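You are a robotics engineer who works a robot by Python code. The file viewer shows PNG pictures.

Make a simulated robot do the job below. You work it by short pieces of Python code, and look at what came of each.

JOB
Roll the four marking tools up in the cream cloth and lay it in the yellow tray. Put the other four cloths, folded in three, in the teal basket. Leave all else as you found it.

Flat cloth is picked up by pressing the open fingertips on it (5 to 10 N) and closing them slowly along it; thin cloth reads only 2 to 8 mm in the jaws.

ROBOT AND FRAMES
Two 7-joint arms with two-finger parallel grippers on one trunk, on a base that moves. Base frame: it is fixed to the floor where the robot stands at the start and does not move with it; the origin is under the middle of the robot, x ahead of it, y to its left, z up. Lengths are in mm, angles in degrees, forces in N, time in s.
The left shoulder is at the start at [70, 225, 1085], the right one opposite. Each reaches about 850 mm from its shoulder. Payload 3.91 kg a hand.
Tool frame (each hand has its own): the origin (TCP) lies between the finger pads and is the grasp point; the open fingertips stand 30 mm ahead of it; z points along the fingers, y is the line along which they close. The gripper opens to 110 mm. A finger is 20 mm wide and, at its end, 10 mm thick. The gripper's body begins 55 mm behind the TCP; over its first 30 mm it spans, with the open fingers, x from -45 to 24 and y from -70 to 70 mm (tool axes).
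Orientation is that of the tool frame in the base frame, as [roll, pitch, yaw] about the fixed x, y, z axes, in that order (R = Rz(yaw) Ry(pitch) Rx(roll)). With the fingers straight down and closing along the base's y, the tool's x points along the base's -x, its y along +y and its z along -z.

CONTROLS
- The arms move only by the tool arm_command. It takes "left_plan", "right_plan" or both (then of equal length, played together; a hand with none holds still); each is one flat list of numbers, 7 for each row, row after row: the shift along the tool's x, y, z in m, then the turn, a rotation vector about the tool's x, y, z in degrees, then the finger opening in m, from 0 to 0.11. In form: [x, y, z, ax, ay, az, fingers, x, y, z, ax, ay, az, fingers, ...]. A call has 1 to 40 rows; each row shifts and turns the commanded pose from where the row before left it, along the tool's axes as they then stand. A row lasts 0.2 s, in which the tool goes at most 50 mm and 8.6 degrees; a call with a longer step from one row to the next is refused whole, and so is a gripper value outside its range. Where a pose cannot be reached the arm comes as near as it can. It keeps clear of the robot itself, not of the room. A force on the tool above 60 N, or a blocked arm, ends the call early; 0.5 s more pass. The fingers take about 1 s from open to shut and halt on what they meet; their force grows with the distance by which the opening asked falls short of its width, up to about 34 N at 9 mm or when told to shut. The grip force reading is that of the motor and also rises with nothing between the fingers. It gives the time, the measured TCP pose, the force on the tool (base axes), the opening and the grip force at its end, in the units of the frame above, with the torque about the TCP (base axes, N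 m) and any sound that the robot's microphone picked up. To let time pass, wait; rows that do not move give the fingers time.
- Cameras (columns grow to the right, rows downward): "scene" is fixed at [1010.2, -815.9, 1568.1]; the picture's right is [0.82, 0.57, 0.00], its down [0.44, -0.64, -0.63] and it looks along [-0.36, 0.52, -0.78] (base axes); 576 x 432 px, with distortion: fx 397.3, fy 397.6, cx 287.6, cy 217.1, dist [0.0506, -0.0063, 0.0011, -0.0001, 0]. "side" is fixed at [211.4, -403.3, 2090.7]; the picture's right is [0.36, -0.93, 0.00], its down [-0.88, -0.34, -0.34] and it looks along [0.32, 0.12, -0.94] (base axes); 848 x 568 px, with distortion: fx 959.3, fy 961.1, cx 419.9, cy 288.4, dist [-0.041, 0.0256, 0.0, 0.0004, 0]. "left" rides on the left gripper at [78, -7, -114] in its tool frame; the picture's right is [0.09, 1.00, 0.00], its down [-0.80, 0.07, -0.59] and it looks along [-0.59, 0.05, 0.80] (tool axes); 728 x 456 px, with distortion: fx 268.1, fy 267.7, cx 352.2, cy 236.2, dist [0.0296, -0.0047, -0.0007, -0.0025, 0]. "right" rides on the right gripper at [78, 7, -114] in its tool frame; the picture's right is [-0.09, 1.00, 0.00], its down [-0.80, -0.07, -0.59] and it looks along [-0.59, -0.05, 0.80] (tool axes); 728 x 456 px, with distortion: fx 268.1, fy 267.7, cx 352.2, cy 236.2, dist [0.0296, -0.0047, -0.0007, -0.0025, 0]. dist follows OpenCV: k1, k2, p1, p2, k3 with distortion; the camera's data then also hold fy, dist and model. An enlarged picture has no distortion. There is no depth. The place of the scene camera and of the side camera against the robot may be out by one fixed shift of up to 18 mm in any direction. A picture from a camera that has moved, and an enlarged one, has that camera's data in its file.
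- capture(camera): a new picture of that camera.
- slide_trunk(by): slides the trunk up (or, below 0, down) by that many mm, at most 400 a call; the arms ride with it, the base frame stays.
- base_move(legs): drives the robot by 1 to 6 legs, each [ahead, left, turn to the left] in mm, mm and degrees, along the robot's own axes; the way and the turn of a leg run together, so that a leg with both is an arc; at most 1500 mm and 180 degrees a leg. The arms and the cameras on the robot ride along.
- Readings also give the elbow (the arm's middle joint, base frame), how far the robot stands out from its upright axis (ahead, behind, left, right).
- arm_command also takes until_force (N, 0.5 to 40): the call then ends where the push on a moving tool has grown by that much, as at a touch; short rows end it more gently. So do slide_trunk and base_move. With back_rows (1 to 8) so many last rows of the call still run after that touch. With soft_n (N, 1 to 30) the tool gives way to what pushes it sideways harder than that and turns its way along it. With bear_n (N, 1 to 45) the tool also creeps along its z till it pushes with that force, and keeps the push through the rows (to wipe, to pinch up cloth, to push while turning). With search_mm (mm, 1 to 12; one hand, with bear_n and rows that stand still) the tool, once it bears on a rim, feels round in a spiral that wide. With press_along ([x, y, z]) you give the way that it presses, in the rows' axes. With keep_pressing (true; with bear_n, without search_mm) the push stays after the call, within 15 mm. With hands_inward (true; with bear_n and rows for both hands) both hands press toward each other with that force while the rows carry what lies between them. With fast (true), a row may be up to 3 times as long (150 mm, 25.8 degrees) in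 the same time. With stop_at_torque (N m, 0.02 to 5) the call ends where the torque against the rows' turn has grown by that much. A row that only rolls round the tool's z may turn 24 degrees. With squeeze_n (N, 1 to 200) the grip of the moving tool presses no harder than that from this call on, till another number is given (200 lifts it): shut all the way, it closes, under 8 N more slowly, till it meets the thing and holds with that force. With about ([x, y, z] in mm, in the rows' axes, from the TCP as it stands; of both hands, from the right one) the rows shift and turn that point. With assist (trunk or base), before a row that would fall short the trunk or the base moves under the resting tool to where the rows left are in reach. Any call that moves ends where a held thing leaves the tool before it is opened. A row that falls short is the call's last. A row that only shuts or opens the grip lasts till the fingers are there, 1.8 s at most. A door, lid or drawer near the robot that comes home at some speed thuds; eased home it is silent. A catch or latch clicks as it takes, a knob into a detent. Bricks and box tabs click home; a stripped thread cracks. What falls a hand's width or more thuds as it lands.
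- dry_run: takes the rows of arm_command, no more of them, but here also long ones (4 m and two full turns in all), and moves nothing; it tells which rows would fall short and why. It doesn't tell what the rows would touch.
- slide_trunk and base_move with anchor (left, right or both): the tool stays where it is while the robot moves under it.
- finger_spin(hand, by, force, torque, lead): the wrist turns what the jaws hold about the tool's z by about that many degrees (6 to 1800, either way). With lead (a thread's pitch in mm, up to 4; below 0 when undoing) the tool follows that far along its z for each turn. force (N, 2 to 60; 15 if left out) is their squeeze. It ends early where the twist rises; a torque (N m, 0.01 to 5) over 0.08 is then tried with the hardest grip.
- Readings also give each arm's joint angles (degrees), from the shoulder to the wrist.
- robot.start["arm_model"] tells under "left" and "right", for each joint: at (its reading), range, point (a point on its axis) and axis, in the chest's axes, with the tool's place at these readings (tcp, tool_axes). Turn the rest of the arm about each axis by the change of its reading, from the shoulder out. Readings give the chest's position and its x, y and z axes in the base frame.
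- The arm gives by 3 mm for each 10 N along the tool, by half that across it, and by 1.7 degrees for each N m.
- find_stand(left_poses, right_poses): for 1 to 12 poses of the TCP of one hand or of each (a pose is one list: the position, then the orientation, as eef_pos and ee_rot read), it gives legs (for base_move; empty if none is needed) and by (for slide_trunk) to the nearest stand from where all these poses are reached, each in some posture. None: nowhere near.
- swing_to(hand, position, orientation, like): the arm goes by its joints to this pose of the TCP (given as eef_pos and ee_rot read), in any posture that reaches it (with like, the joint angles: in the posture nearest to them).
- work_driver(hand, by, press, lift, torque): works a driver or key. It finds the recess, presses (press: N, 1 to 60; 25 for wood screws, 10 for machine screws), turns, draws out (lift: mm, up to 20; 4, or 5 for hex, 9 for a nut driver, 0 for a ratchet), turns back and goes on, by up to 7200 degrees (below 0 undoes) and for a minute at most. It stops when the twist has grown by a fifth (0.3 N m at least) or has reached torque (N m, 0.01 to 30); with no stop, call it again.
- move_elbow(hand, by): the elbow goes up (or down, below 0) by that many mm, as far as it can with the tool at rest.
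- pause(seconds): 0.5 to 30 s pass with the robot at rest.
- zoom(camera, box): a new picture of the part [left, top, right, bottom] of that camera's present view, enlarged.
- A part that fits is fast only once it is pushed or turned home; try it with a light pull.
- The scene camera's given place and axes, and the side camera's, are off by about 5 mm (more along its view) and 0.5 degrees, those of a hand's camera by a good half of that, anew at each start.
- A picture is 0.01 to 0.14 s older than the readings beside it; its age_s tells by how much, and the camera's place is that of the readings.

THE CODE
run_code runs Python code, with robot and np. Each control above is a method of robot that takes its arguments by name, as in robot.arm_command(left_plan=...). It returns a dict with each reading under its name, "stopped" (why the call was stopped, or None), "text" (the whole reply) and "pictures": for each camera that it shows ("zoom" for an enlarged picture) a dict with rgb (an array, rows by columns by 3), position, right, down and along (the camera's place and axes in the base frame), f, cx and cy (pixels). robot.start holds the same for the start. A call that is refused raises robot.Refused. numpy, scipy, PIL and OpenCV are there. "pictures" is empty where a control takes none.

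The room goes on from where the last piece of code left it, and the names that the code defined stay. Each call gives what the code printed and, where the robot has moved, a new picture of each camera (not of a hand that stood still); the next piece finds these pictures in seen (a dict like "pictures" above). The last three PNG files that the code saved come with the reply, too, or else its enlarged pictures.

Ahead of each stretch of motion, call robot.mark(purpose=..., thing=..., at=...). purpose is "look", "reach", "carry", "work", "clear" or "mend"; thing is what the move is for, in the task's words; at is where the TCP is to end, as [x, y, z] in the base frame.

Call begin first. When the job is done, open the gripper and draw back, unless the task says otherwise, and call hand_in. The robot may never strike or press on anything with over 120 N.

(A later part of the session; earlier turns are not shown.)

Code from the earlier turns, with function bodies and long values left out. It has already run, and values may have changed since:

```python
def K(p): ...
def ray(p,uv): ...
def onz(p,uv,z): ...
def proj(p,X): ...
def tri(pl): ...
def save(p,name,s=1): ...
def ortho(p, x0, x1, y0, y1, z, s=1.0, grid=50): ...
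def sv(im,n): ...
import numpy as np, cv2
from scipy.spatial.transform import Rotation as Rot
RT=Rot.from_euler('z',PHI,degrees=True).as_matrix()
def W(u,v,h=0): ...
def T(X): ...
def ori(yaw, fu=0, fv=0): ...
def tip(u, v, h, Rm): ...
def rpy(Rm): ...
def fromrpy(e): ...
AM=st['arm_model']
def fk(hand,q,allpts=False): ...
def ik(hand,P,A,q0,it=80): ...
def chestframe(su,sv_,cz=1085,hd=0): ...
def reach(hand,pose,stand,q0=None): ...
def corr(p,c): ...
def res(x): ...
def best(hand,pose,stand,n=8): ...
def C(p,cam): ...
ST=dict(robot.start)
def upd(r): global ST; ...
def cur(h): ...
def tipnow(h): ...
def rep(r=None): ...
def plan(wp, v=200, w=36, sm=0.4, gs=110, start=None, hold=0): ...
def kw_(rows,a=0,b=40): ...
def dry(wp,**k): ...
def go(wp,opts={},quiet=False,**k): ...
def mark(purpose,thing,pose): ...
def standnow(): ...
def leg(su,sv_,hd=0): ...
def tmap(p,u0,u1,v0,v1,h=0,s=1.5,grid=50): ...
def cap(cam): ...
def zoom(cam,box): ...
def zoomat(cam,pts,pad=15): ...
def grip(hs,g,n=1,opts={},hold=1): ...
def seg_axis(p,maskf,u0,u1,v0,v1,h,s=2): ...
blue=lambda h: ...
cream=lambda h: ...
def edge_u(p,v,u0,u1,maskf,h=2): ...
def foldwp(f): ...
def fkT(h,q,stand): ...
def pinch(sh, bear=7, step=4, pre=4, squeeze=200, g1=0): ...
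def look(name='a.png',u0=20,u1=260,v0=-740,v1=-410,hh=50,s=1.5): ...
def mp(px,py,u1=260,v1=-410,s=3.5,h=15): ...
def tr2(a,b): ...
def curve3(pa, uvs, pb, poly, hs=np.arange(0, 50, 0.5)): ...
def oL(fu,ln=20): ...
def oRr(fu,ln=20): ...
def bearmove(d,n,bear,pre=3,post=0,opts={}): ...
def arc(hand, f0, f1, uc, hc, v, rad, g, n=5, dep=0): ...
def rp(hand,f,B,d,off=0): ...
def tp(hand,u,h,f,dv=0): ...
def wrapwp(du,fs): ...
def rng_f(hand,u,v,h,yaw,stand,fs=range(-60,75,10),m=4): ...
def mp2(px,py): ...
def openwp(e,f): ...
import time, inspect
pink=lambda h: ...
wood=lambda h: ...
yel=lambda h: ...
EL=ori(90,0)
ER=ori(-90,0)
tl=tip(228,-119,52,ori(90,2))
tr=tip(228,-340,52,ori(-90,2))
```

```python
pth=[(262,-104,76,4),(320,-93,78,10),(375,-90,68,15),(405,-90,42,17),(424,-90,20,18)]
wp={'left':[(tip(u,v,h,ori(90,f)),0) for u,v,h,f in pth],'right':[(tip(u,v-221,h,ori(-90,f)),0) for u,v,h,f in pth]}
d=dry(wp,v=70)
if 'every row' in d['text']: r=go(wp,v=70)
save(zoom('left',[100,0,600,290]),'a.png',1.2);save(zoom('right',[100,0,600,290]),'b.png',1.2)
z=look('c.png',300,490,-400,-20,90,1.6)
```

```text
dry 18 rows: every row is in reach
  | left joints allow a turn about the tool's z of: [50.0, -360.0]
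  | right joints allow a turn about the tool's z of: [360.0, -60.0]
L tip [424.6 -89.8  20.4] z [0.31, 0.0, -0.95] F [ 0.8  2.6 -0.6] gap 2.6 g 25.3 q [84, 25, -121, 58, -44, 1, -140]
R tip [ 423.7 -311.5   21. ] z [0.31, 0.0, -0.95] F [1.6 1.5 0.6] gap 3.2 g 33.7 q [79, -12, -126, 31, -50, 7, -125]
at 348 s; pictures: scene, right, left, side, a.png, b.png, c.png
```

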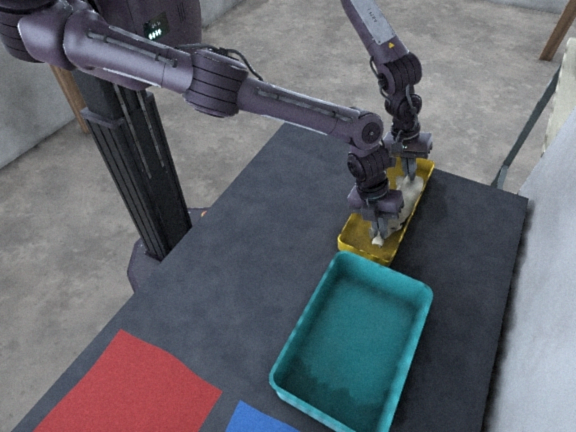

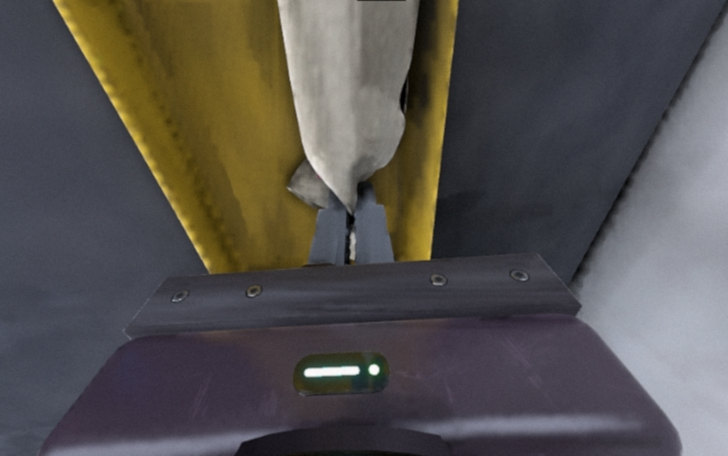

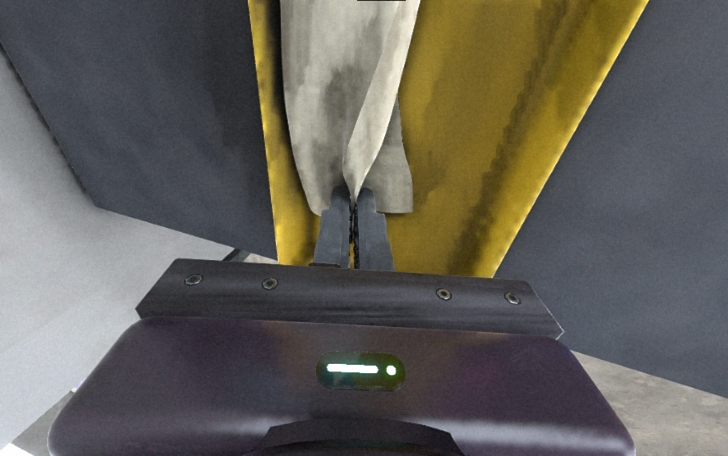

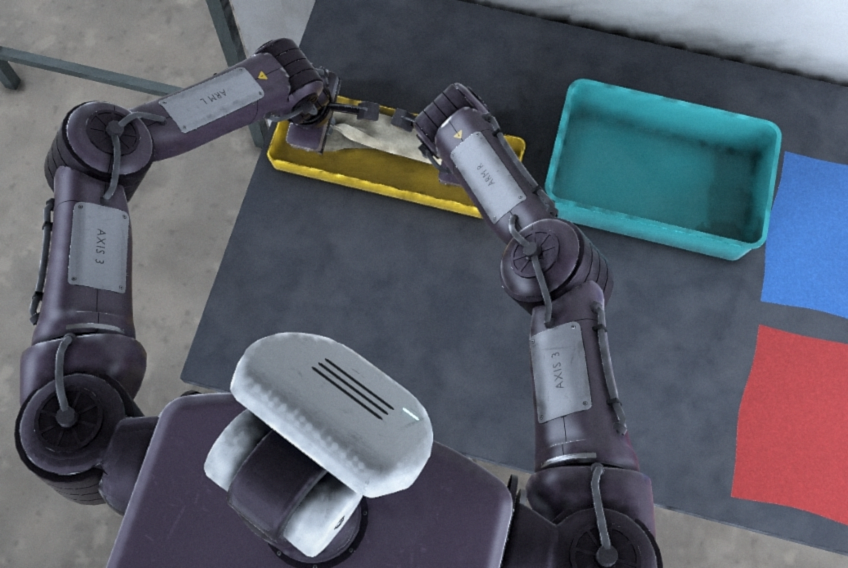

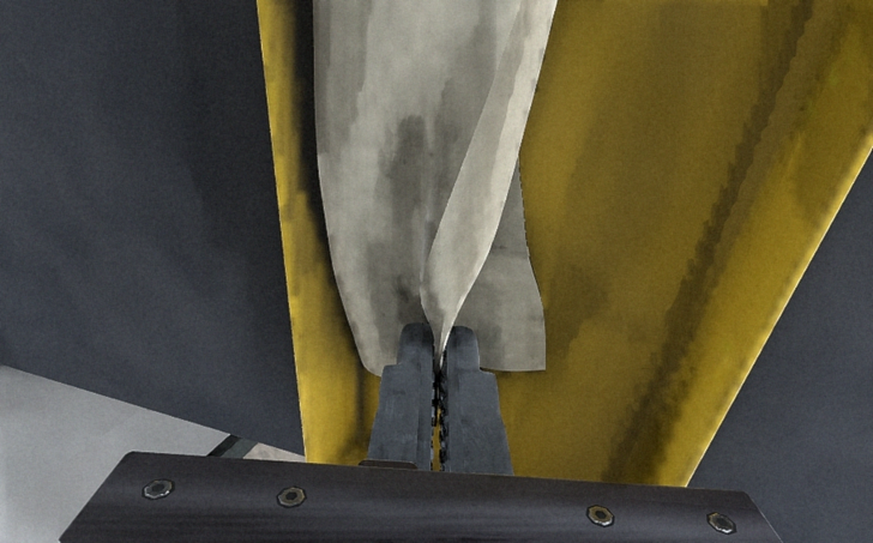

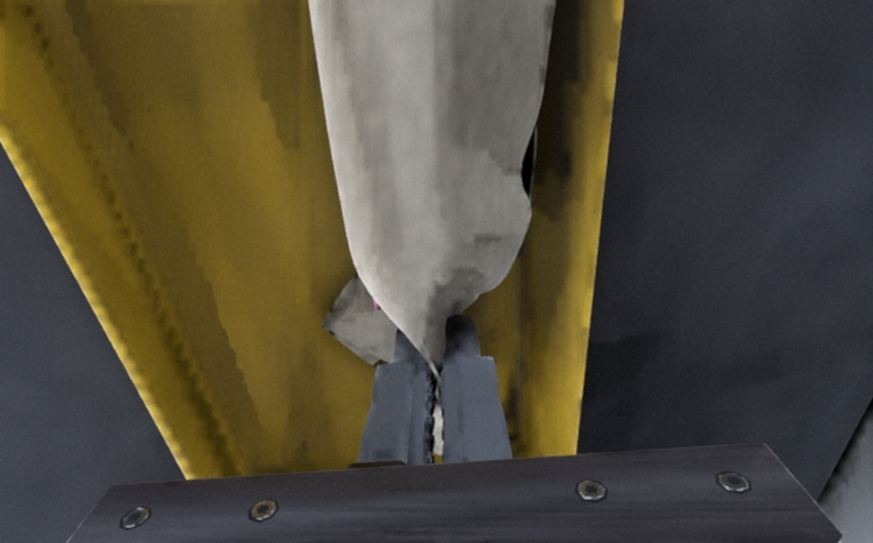

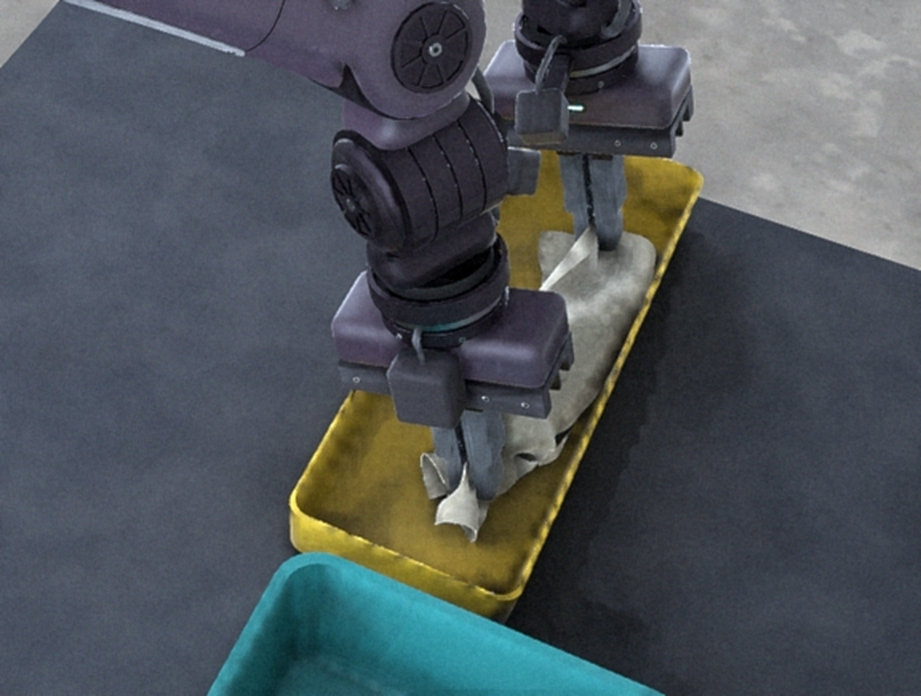

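```python
save(zoom('right',[280,130,400,220]),'a.png',1.2)
zd=zoomat('side',[(340,-40,0),(470,-40,0),(470,-380,0),(340,-380,0)],4);save(zd,'b.png',1.2)
zs=zoomat('scene',[(380,-250,0),(470,-250,0),(470,-370,0),(380,-370,0),(380,-250,40)],4);save(zs,'c.png',1.5)
```

```text
at 348 s; pictures: a.png, b.png, c.png
```

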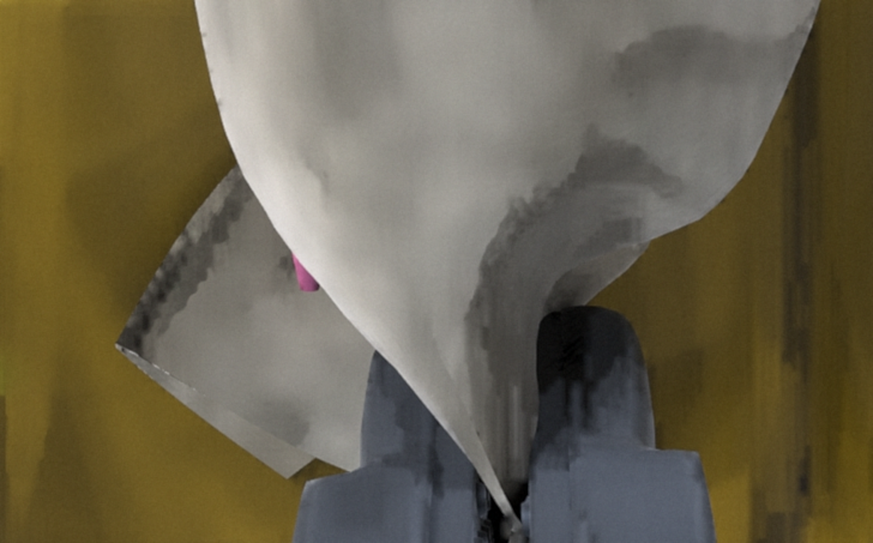

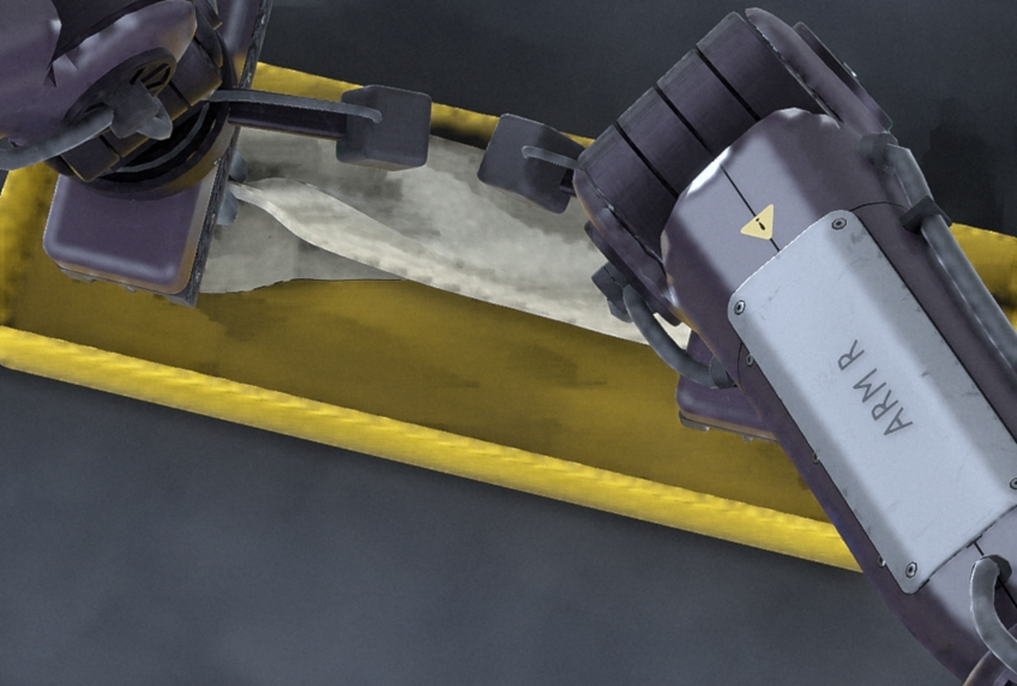

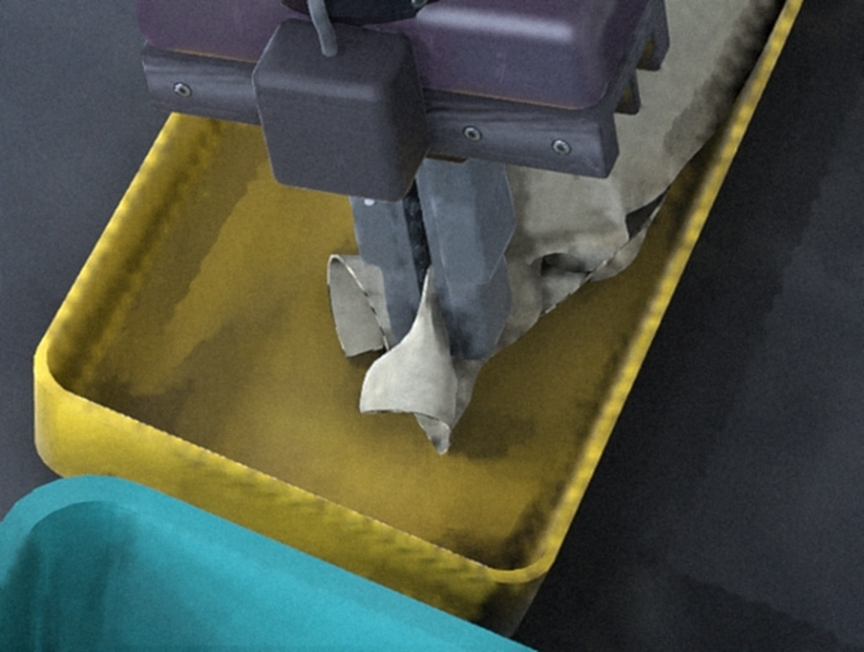

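```python
EL=ori(90,18);ER=ori(-90,18)
mark('carry','roll into the yellow tray',tip(425,-310,13.5,ER))
r=go({'left':[(tip(425,-91,13.5,EL),0,30)],'right':[(tip(425,-310,13.5,ER),0,30)]})
wp={'left':[(tip(424,-90,16,EL),26),(tip(412,-82,62,EL),30),(tip(330,-75,130,ori(120,10)),46)],
    'right':[(tip(424,-311,16,ER),26),(tip(412,-319,62,ER),30),(tip(300,-345,140,ori(-130,10)),46)]}
d=dry(wp,gs=50)
mark('clear','roll in the yellow tray',wp['right'][-1][0])
if 'every row' in d['text']: r=go(wp,gs=50)
zd=zoomat('side',[(335,-20,0),(480,-20,0),(480,-400,0),(335,-400,0)],4);save(zd,'b.png',1.2)
z=look('c.png',330,480,-400,-20,60,1.6)
```

```text
| left joints allow a turn about the tool's z of: [50.0, -360.0]
  | right joints allow a turn about the tool's z of: [40.0, -60.0]
L tip [424.3 -90.   13.6] z [0.31, 0.0, -0.95] F [1.2 3.3 0.5] gap 2.6 g 25.6 q [83, 24, -121, 57, -43, 1, -140]
R tip [ 424.8 -309.2   12.7] z [0.31, -0.0, -0.95] F [0.2 0.2 1.1] gap 3.2 g 33.7 q [77, -15, -128, 25, -50, 10, -126]
dry 12 rows: every row is in reach
  | left joints allow a turn about the tool's z of: [80.0, -290.0]
  | right joints allow a turn about the tool's z of: [250.0, -120.0]
L tip [331.3 -75.2 130.3] z [0.17, 0.0, -0.99] F [ 2.   3.3 -0.2] gap 46.1 g 0.1 q [97, 42, -112, 86, -65, -1, -105]
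R tip [ 299.7 -345.4  140.2] z [0.17, -0.0, -0.99] F [ 0.   0.  -0.2] gap 46.1 g 0.0 q [92, 14, -103, 82, -74, -6, -72]
at 355 s; pictures: scene, right, left, side, b.png, c.png
```

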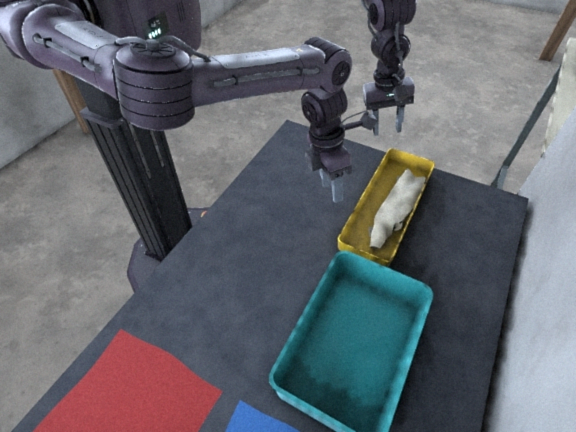

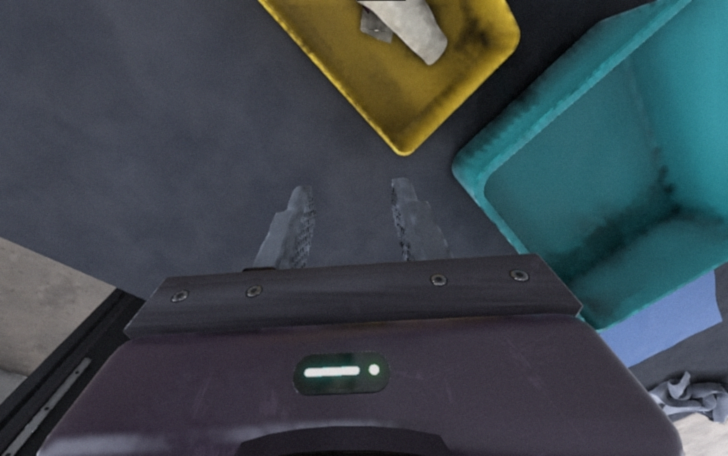

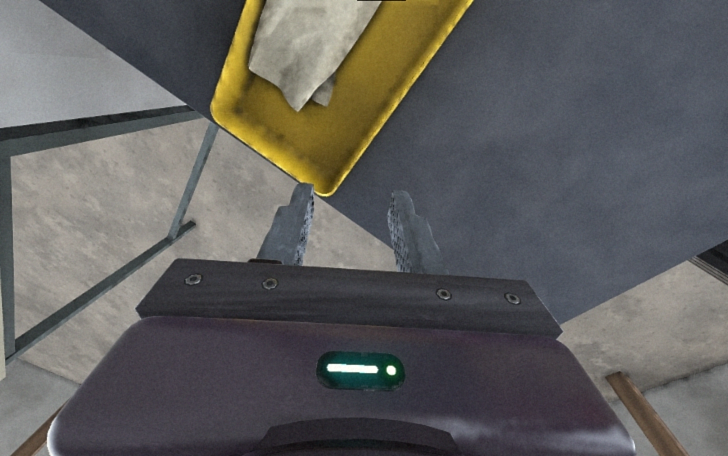

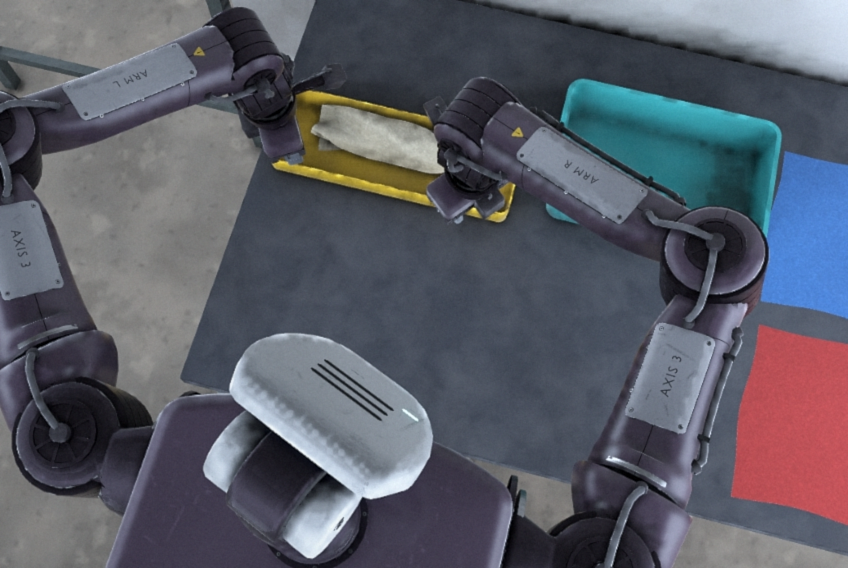

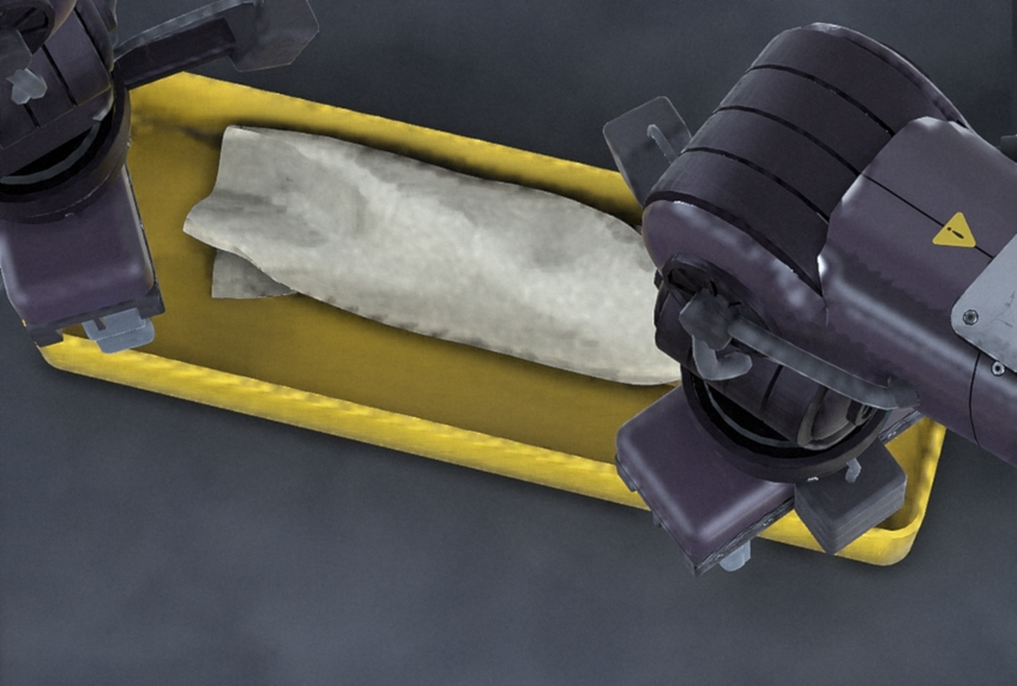

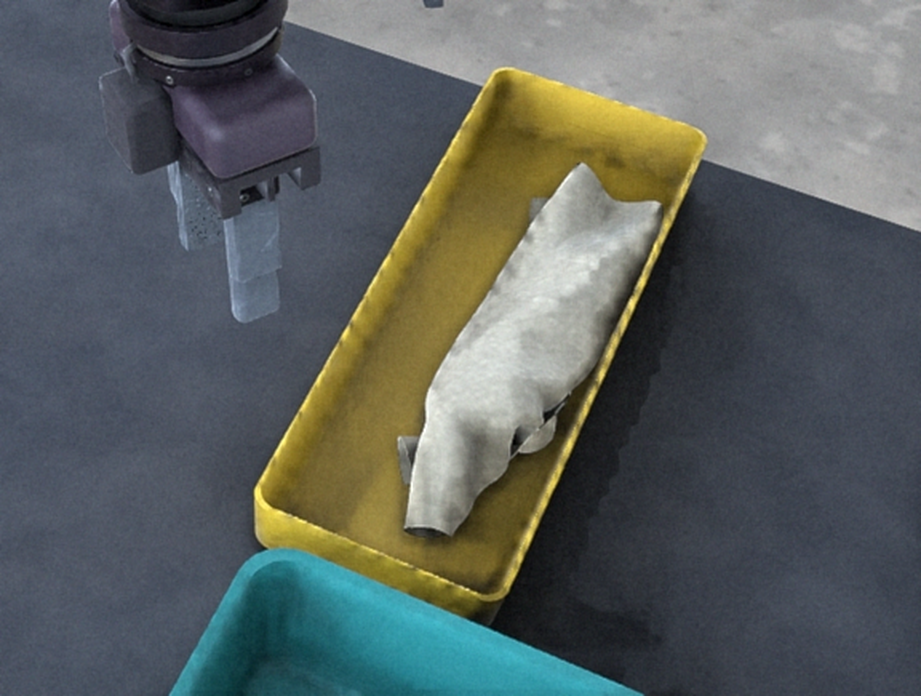

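```python
print({k:v for k,v in ST.items() if k in('trunk travel','stands out','chest position','robot x, y, heading')}, [k for k in ST])
print(AM['left']['range'])
zd=zoomat('side',[(0,-420,0),(600,-420,0),(600,-900,0),(0,-900,0)],4)
zs=zoomat('scene',[(0,-420,0),(600,-420,0),(600,-900,0),(0,-900,0)],4)
sv(np.hstack([tmap(zd,0,620,-900,-420,2,1.4,50),tmap(zs,0,620,-900,-420,2,1.4,50)]),'a.png')
```

```text
{'robot x, y, heading': [197.9, -305.1, 6.6], 'stands out': [620.0, 260.0, 490.0, 350.0], 'chest position': [203.6, -301.0, 1265.2]} ['stopped', 'text', 'time', 'left_eef_pos', 'left_ee_rot', 'left_wrist_force', 'left_ft_torque', 'left_finger_gap', 'left_gripper_force', 'left_joint angles', 'left_elbow', 'right_eef_pos', 'right_ee_rot', 'right_wrist_force', 'right_ft_torque', 'right_finger_gap', 'right_gripper_force', 'right_joint angles', 'right_elbow', 'trunk travel left (down, up)', 'robot x, y, heading', 'stands out', 'chest position', 'chest axes', 'pictures', 'arm_model', "left joints allow a turn about the tool's z of", 'stopped in row 6 (left hand)', 'left_mean force', 'right_mean force', "right joints allow a turn about the tool's z of", 'stopped in row 4 (right hand)']
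[[-66.0, 170.0], [-23.0, 147.0], [-147.0, 147.0], [2.0, 144.0], [-84.0, 84.0], [-115.0, 115.0], [-172.0, 172.0]]
at 355 s; pictures: a.png
```

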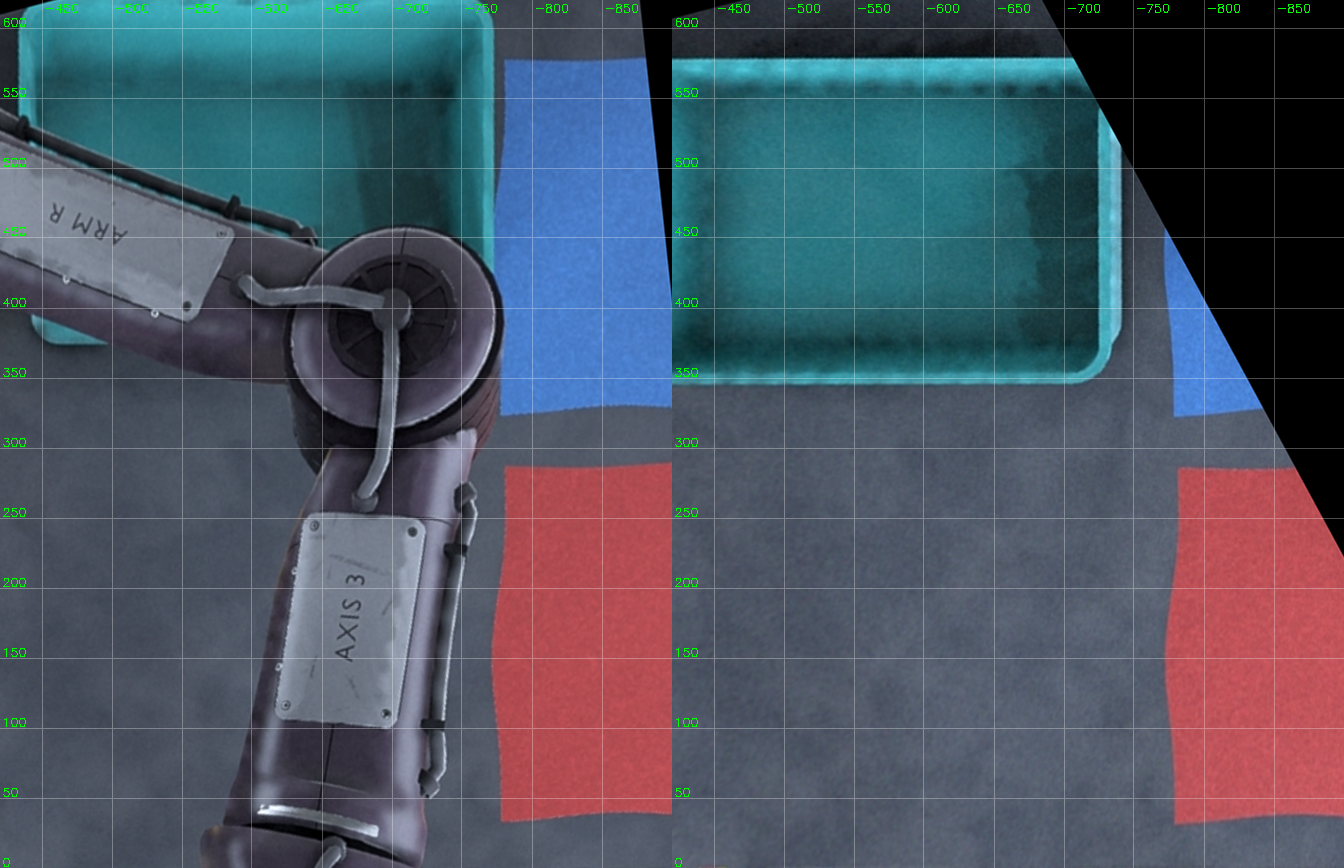

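```python
def mg(hand,pose,stand):
    rg=np.array(AM[hand]['range']);b=-99
    for q0 in ([85,30,-115,85,-62,0,-20],[70,50,-100,110,-60,-30,20]):
        q,ep,er,el=reach(hand,pose,stand,q0)
        m=np.min(np.minimum(q-rg[:,0],rg[:,1]-q)) if (ep<2 and er<1) else -min(98,ep+er)
        b=max(b,m)
        if b>12:break
    return int(round(b))
VB=-594
def lay(hand):
    v=VB+(81 if hand=='left' else -81)
    return [tip(500,v,345,ori(180,25)),tip(395,v,215,ori(180,10)),tip(510,v,112,ori(180,15)),tip(409,v,14,ori(180,0))]
red={'left':tip(254,-781,5,ori(90)),'right':tip(67,-780,5,ori(90))}
blu={'left':tip(543,-780,5,ori(90,0,5)),'right':tip(357,-778,5,ori(90,0,5))}
t0=time.time()
for st in [(-160,-594,1265,0),(-160,-640,1265,0),(-160,-620,1265,-15),(-200,-640,1265,-15),(-130,-620,1265,-25),(-160,-660,1265,-25),(-110,-680,1265,-25),(-110,-720,1240,-20),(-90,-700,1240,-30)]:
    print(st,'red',[mg(h,red[h],st) for h in red],'blue',[mg(h,blu[h],st) for h in blu],'layL',[mg('left',p,st) for p in lay('left')],'layR',[mg('right',p,st) for p in lay('right')])
print(time.time()-t0)
```

```text
(-160, -594, 1265, 0) red [-34, 15] blue [-98, 21] layL [11, 11, 23, 21] layR [11, 11, 24, 21]
(-160, -640, 1265, 0) red [3, 17] blue [-98, 20] layL [12, 12, 25, 22] layR [11, 11, 20, 20]
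(-160, -620, 1265, -15) red [18, 15] blue [-98, 17] layL [6, 8, 24, 24] layR [7, 12, -47, -53]
(-200, -640, 1265, -15) red [21, 14] blue [-98, 10] layL [8, 9, 25, 24] layR [-64, 4, -98, -81]
(-130, -620, 1265, -25) red [25, 13] blue [-98, 16] layL [1, 2, 22, 25] layR [-39, 5, -98, -98]
(-160, -660, 1265, -25) red [24, 11] blue [-98, -11] layL [1, 2, 24, 26] layR [-98, -67, -98, -98]
(-110, -680, 1265, -25) red [24, 9] blue [-6, 12] layL [1, 1, 22, 27] layR [-81, -25, -98, -98]
(-110, -720, 1240, -20) red [25, 6] blue [1, 14] layL [1, 1, 20, 23] layR [-85, -28, -98, -98]
(-90, -700, 1240, -30) red [24, 6] blue [17, 7] layL [-87, 2, 16, 24] layR [-98, -82, -98, -98]
2.0101664066314697
at 355 s; pictures: none, as the robot has not moved
```

```python
for st in [(-150,-630,1265,-6),(-150,-640,1265,-6),(-150,-625,1265,-8),(-140,-635,1265,-8),(-150,-655,1265,-3),(-150,-635,1300,-7),(-150,-635,1230,-7)]:
    print(st,'red',[mg(h,red[h],st) for h in red],'layL',[mg('left',p,st) for p in lay('left')],'layR',[mg('right',p,st) for p in lay('right')])
print(robot.find_stand(left_poses=[list(p[0])+list(rpy(p[1])) for p in [red['left']]+lay('left')],right_poses=[list(p[0])+list(rpy(p[1])) for p in [red['right']]+lay('right')])['text'])
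```

```text
(-150, -630, 1265, -6) red [10, 16] layL [9, 10, 24, 23] layR [12, 11, 11, 12]
(-150, -640, 1265, -6) red [12, 15] layL [9, 10, 24, 23] layR [12, 11, 8, 10]
(-150, -625, 1265, -8) red [12, 16] layL [9, 10, 24, 23] layR [12, 12, 6, 8]
(-140, -635, 1265, -8) red [14, 15] layL [8, 9, 24, 23] layR [12, 11, 8, 9]
(-150, -655, 1265, -3) red [11, 14] layL [10, 11, 25, 23] layR [11, 11, 13, 13]
(-150, -635, 1300, -7) red [10, 21] layL [11, 13, 27, 26] layR [14, 13, 2, 2]
(-150, -635, 1230, -7) red [14, 11] layL [7, 7, 21, 20] layR [10, 9, 9, 12]
legs: [[225.0, -225.0, 0.0], [0.0, 0.0, -15.0]]
by: 0.0
at 355 s; pictures: scene, side
```

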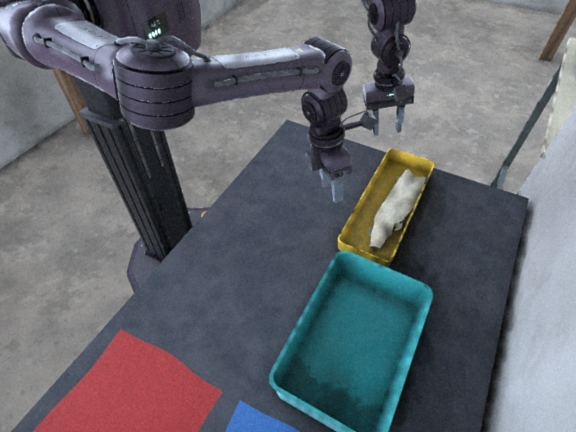

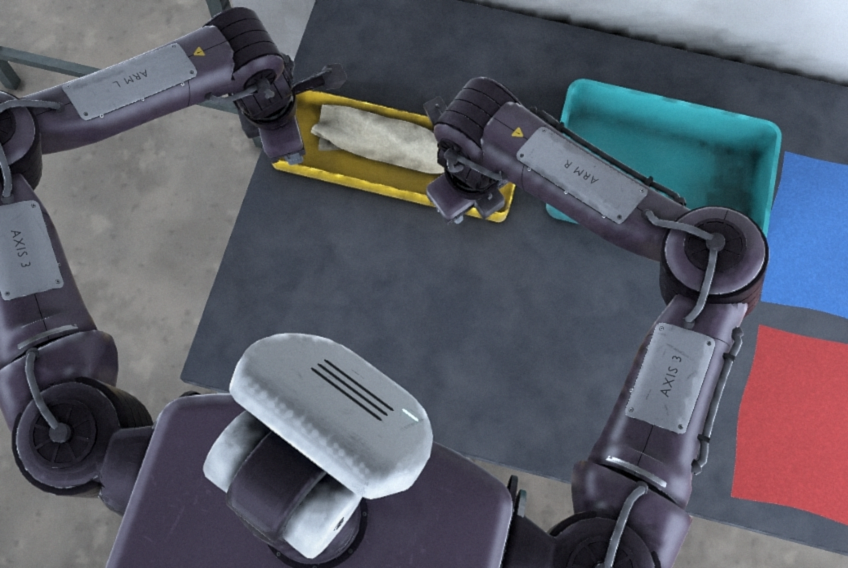

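```python
tl=tip(254,-780,30,ori(90,0,3));tr=tip(67,-779,30,ori(90,0,3))
mark('reach','short edge of the red cloth',tr)
r=upd(robot.base_move(legs=[leg(-150,-650,-4)]));rep(r);print(standnow())
wp={'left':[(tip(330,-600,135,ori(105,5)),44),(tip(262,-765,70,ori(90,0,3)),44),(tl,44)],
    'right':[(tip(190,-770,120,ori(160,0)),44),(tip(75,-779,70,ori(95,0,3)),44),(tr,44)]}
d=dry(wp,w=42)
```

```text
L tip [ 438.1 -449.2  130.3] z [0.17, -0.01, -0.99] F [1.4 3.5 1.3] gap 46.1 g 0.0 q [97, 42, -112, 86, -65, -1, -105]
R tip [ 385.5 -716.2  139.9] z [0.17, -0.02, -0.99] F [-0.5  0.8 -0.4] gap 46.1 g 0.0 q [92, 14, -103, 82, -74, -6, -72]
(array([-152.9, -647.7]), -4.449999999999999, 1265.2)
dry 19 rows: every row is in reach
at 357 s; pictures: scene, right, left, side
```

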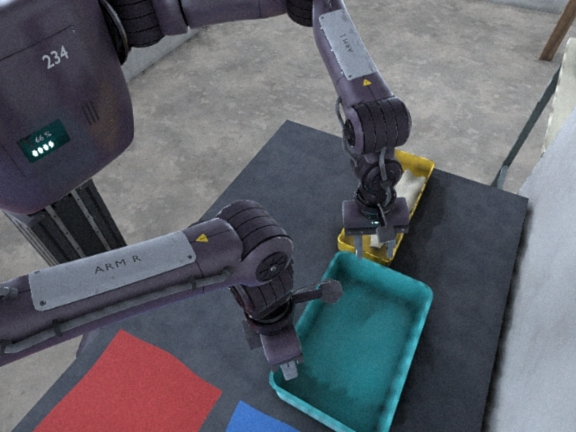

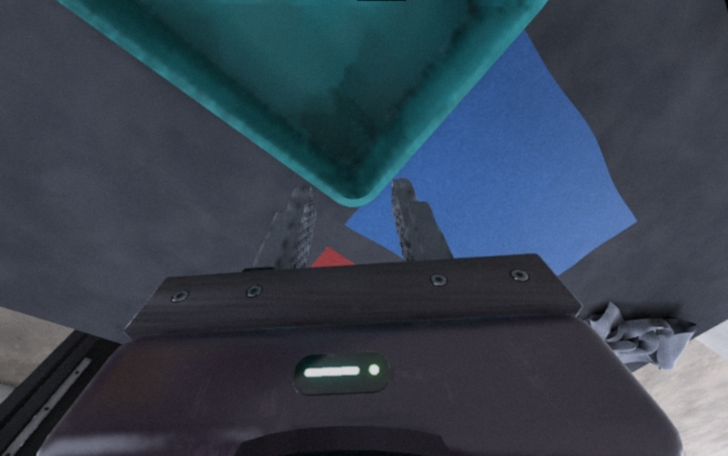

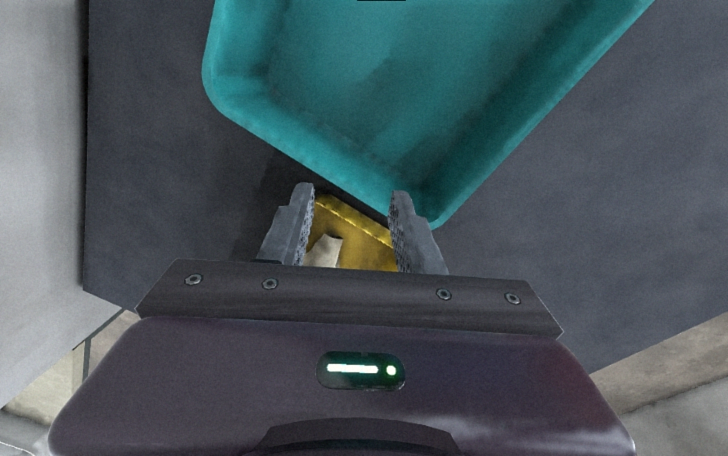

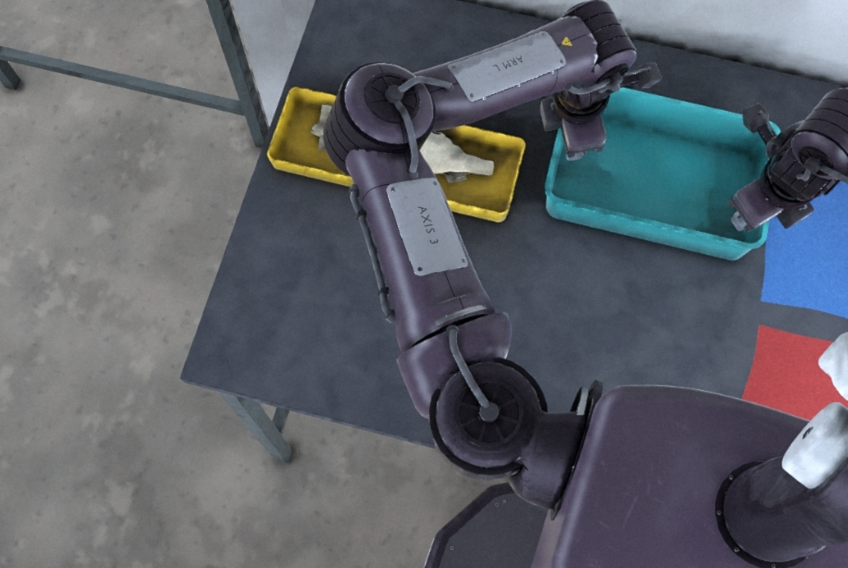

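```python
r=go(wp,w=42)
pL=cap('left');pR=cap('right')
sv(np.vstack([tmap(pL,200,310,-860,-720,3,4,20),tmap(pR,10,120,-860,-720,3,4,20)]),'a.png')
```

```text
| left joints allow a turn about the tool's z of: [90.0, -270.0]
  | right joints allow a turn about the tool's z of: [90.0, -270.0]
L tip [ 253.7 -779.4   30.3] z [0.0, 0.06, -1.0] F [1.8 2.  0.9] gap 43.2 g 0.1 q [83, -13, -115, 68, -69, 2, -92]
R tip [  67.4 -777.9   30.2] z [0.0, 0.05, -1.0] F [ 0.   1.3 -0.7] gap 42.9 g 0.0 q [76, 37, -119, 131, -64, -32, 84]
at 362 s; pictures: scene, right, left, side, a.png
```

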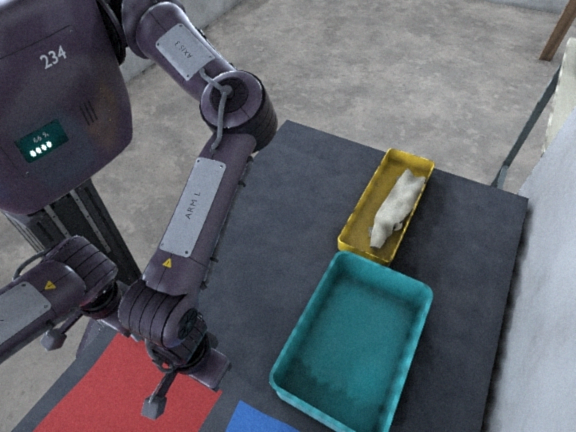

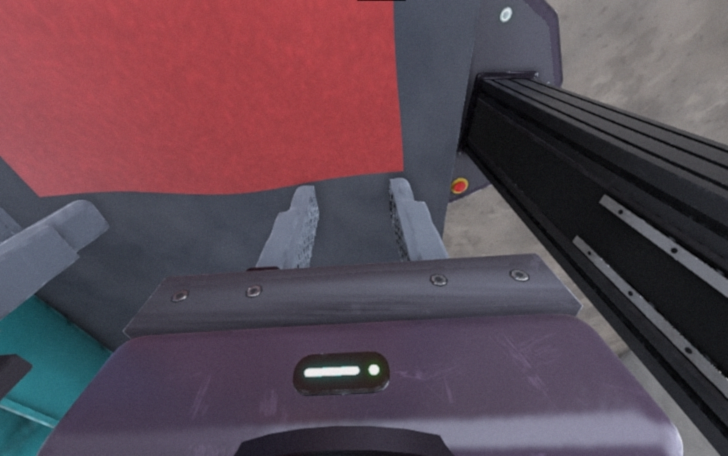

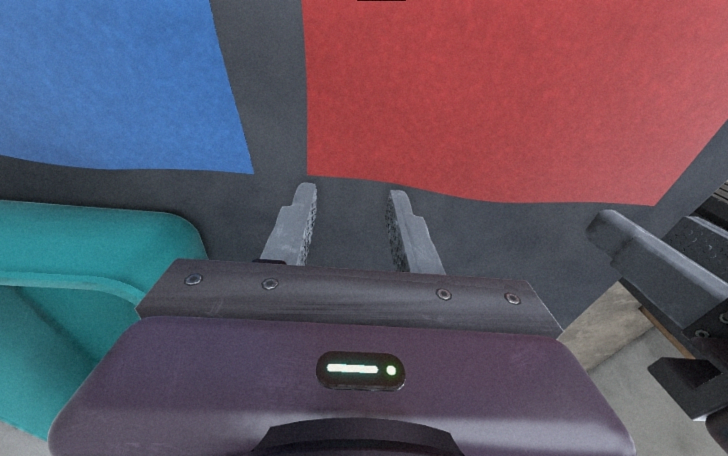

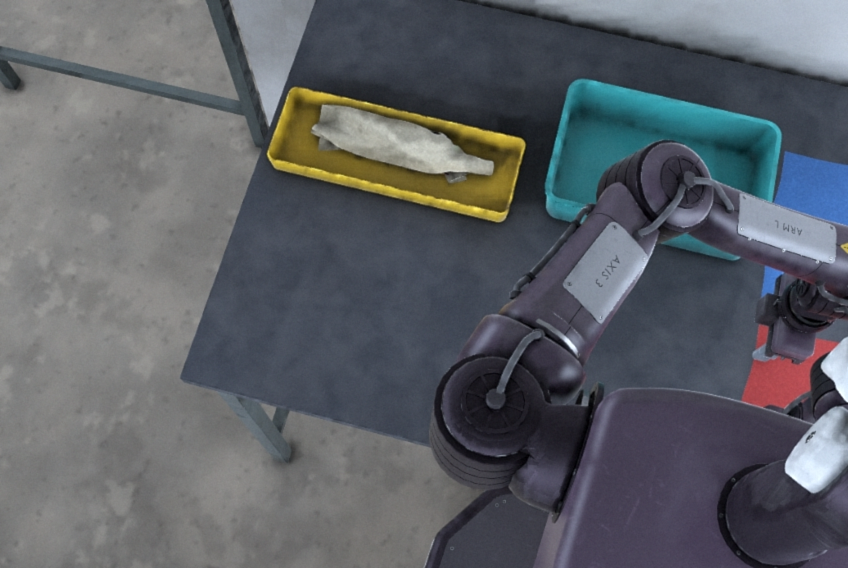

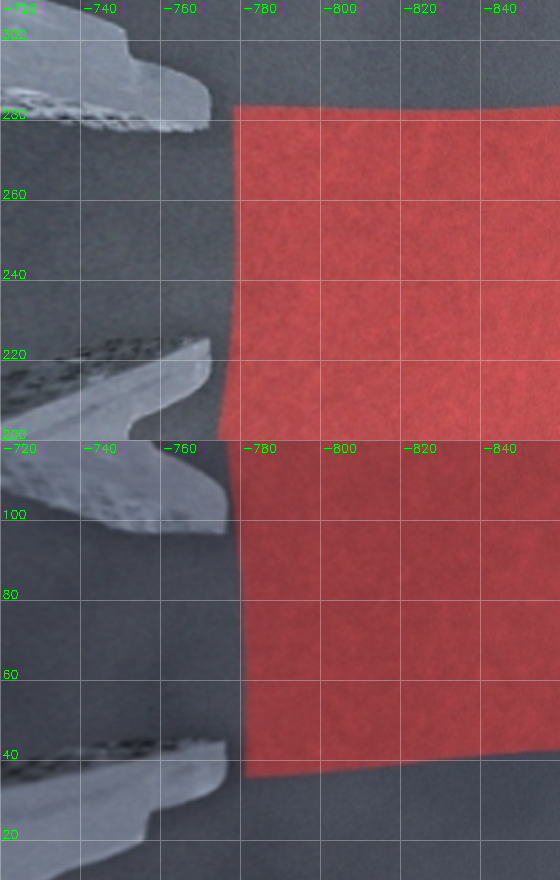

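```python
RS=ori(90,0,2)
tl=tip(251.5,-784.5,6,RS);tr=tip(67.5,-781.5,6,RS)
mark('reach','short edge of the red cloth',tr)
go({'left':[(tl,47,90)],'right':[(tr,47,90)]},quiet=True)
mark('work','pinch the red cloth',tr)
r=pinch({'left':(-12,0),'right':(12,0)},bear=6,step=6.7,pre=3)
```

```text
| left joints allow a turn about the tool's z of: [80.0, -280.0]
  | right joints allow a turn about the tool's z of: [100.0, -260.0]
L tip [ 239.2 -785.5    3.4] z [-0.01, 0.02, -1.0] F [1.6 1.  6.6] gap 1.7 g 21.6 q [80, -14, -117, 67, -65, 0, -93]
R tip [  79.8 -781.2    3.7] z [0.0, 0.03, -1.0] F [1.3 0.2 7. ] gap 1.7 g 34.2 q [74, 36, -120, 125, -61, -33, 79]
at 367 s; pictures: scene, right, left, side
```

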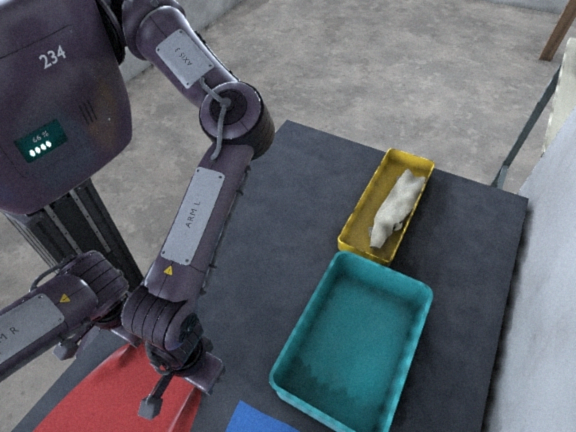

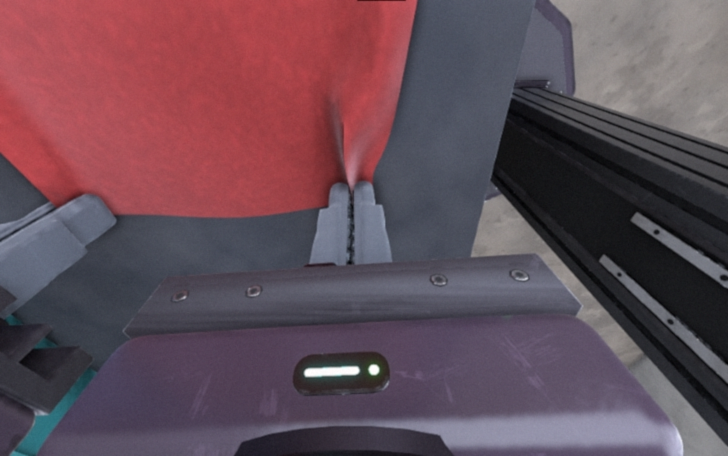

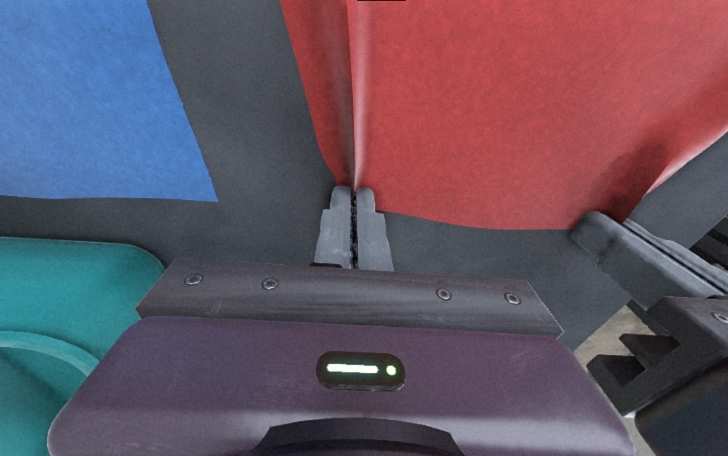

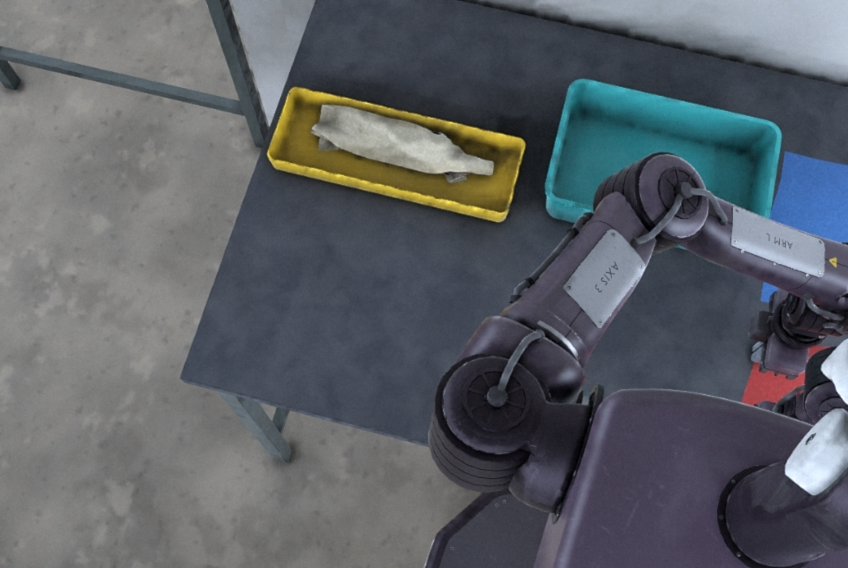

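```python
def pair(u,v,h,psi,f,sp):
    a=np.radians(psi-90);d=np.array([np.cos(a),np.sin(a)])*sp/2;b=np.radians(psi-180)
    ax=RT@np.array([np.sin(b),-np.cos(b),0.]);Rm=Rot.from_rotvec(ax*np.radians(f)).as_matrix()@ori(psi)
    return tip(u+d[0],v+d[1],h,Rm),tip(u-d[0],v-d[1],h,Rm)
def pwp(pts,sp,g=0):
    L=[];R_=[]
    for p in pts:
        a,b=pair(*p[:5],sp);L.append((a,g)+tuple(p[5:]));R_.append((b,g)+tuple(p[5:]))
    return {'left':L,'right':R_}
print(np.round(pair(400,-594,100,180,20,160)[0][1]-ori(180,20),3).max())
SP=159
pts=[(162,-778,40,90,0),(185,-755,170,105,3),(235,-700,320,135,10),(320,-630,410,165,20),(420,-596,420,180,26),(492,-594,385,180,30)]
wp=pwp(pts,SP);d=dry(wp,v=170)
mark('carry','red cloth to the teal basket',wp['right'][-1][0])
if 'every row' in d['text']: r=go(wp,v=170)
z=zoomat('scene',[(350,-430,0),(580,-430,0),(580,-760,0),(350,-760,0),(500,-500,400),(500,-700,400)],5);save(z,'a.png',1.3)
```

```text
0.0
dry 23 rows: every row is in reach
  | left joints allow a turn about the tool's z of: [150.0, -200.0]
  | right joints allow a turn about the tool's z of: [200.0, -170.0]
L tip [ 490.8 -517.2  385.4] z [0.5, 0.01, -0.87] F [ 1.5  2.1 -0.4] gap 1.7 g 21.4 q [134, 30, -124, 93, -65, 10, -25]
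R tip [ 492.6 -673.5  381. ] z [0.5, -0.0, -0.87] F [0.7 0.1 1.7] gap 1.7 g 33.9 q [132, -1, -126, 75, -55, 21, -15]
at 373 s; pictures: scene, right, left, side, a.png
```

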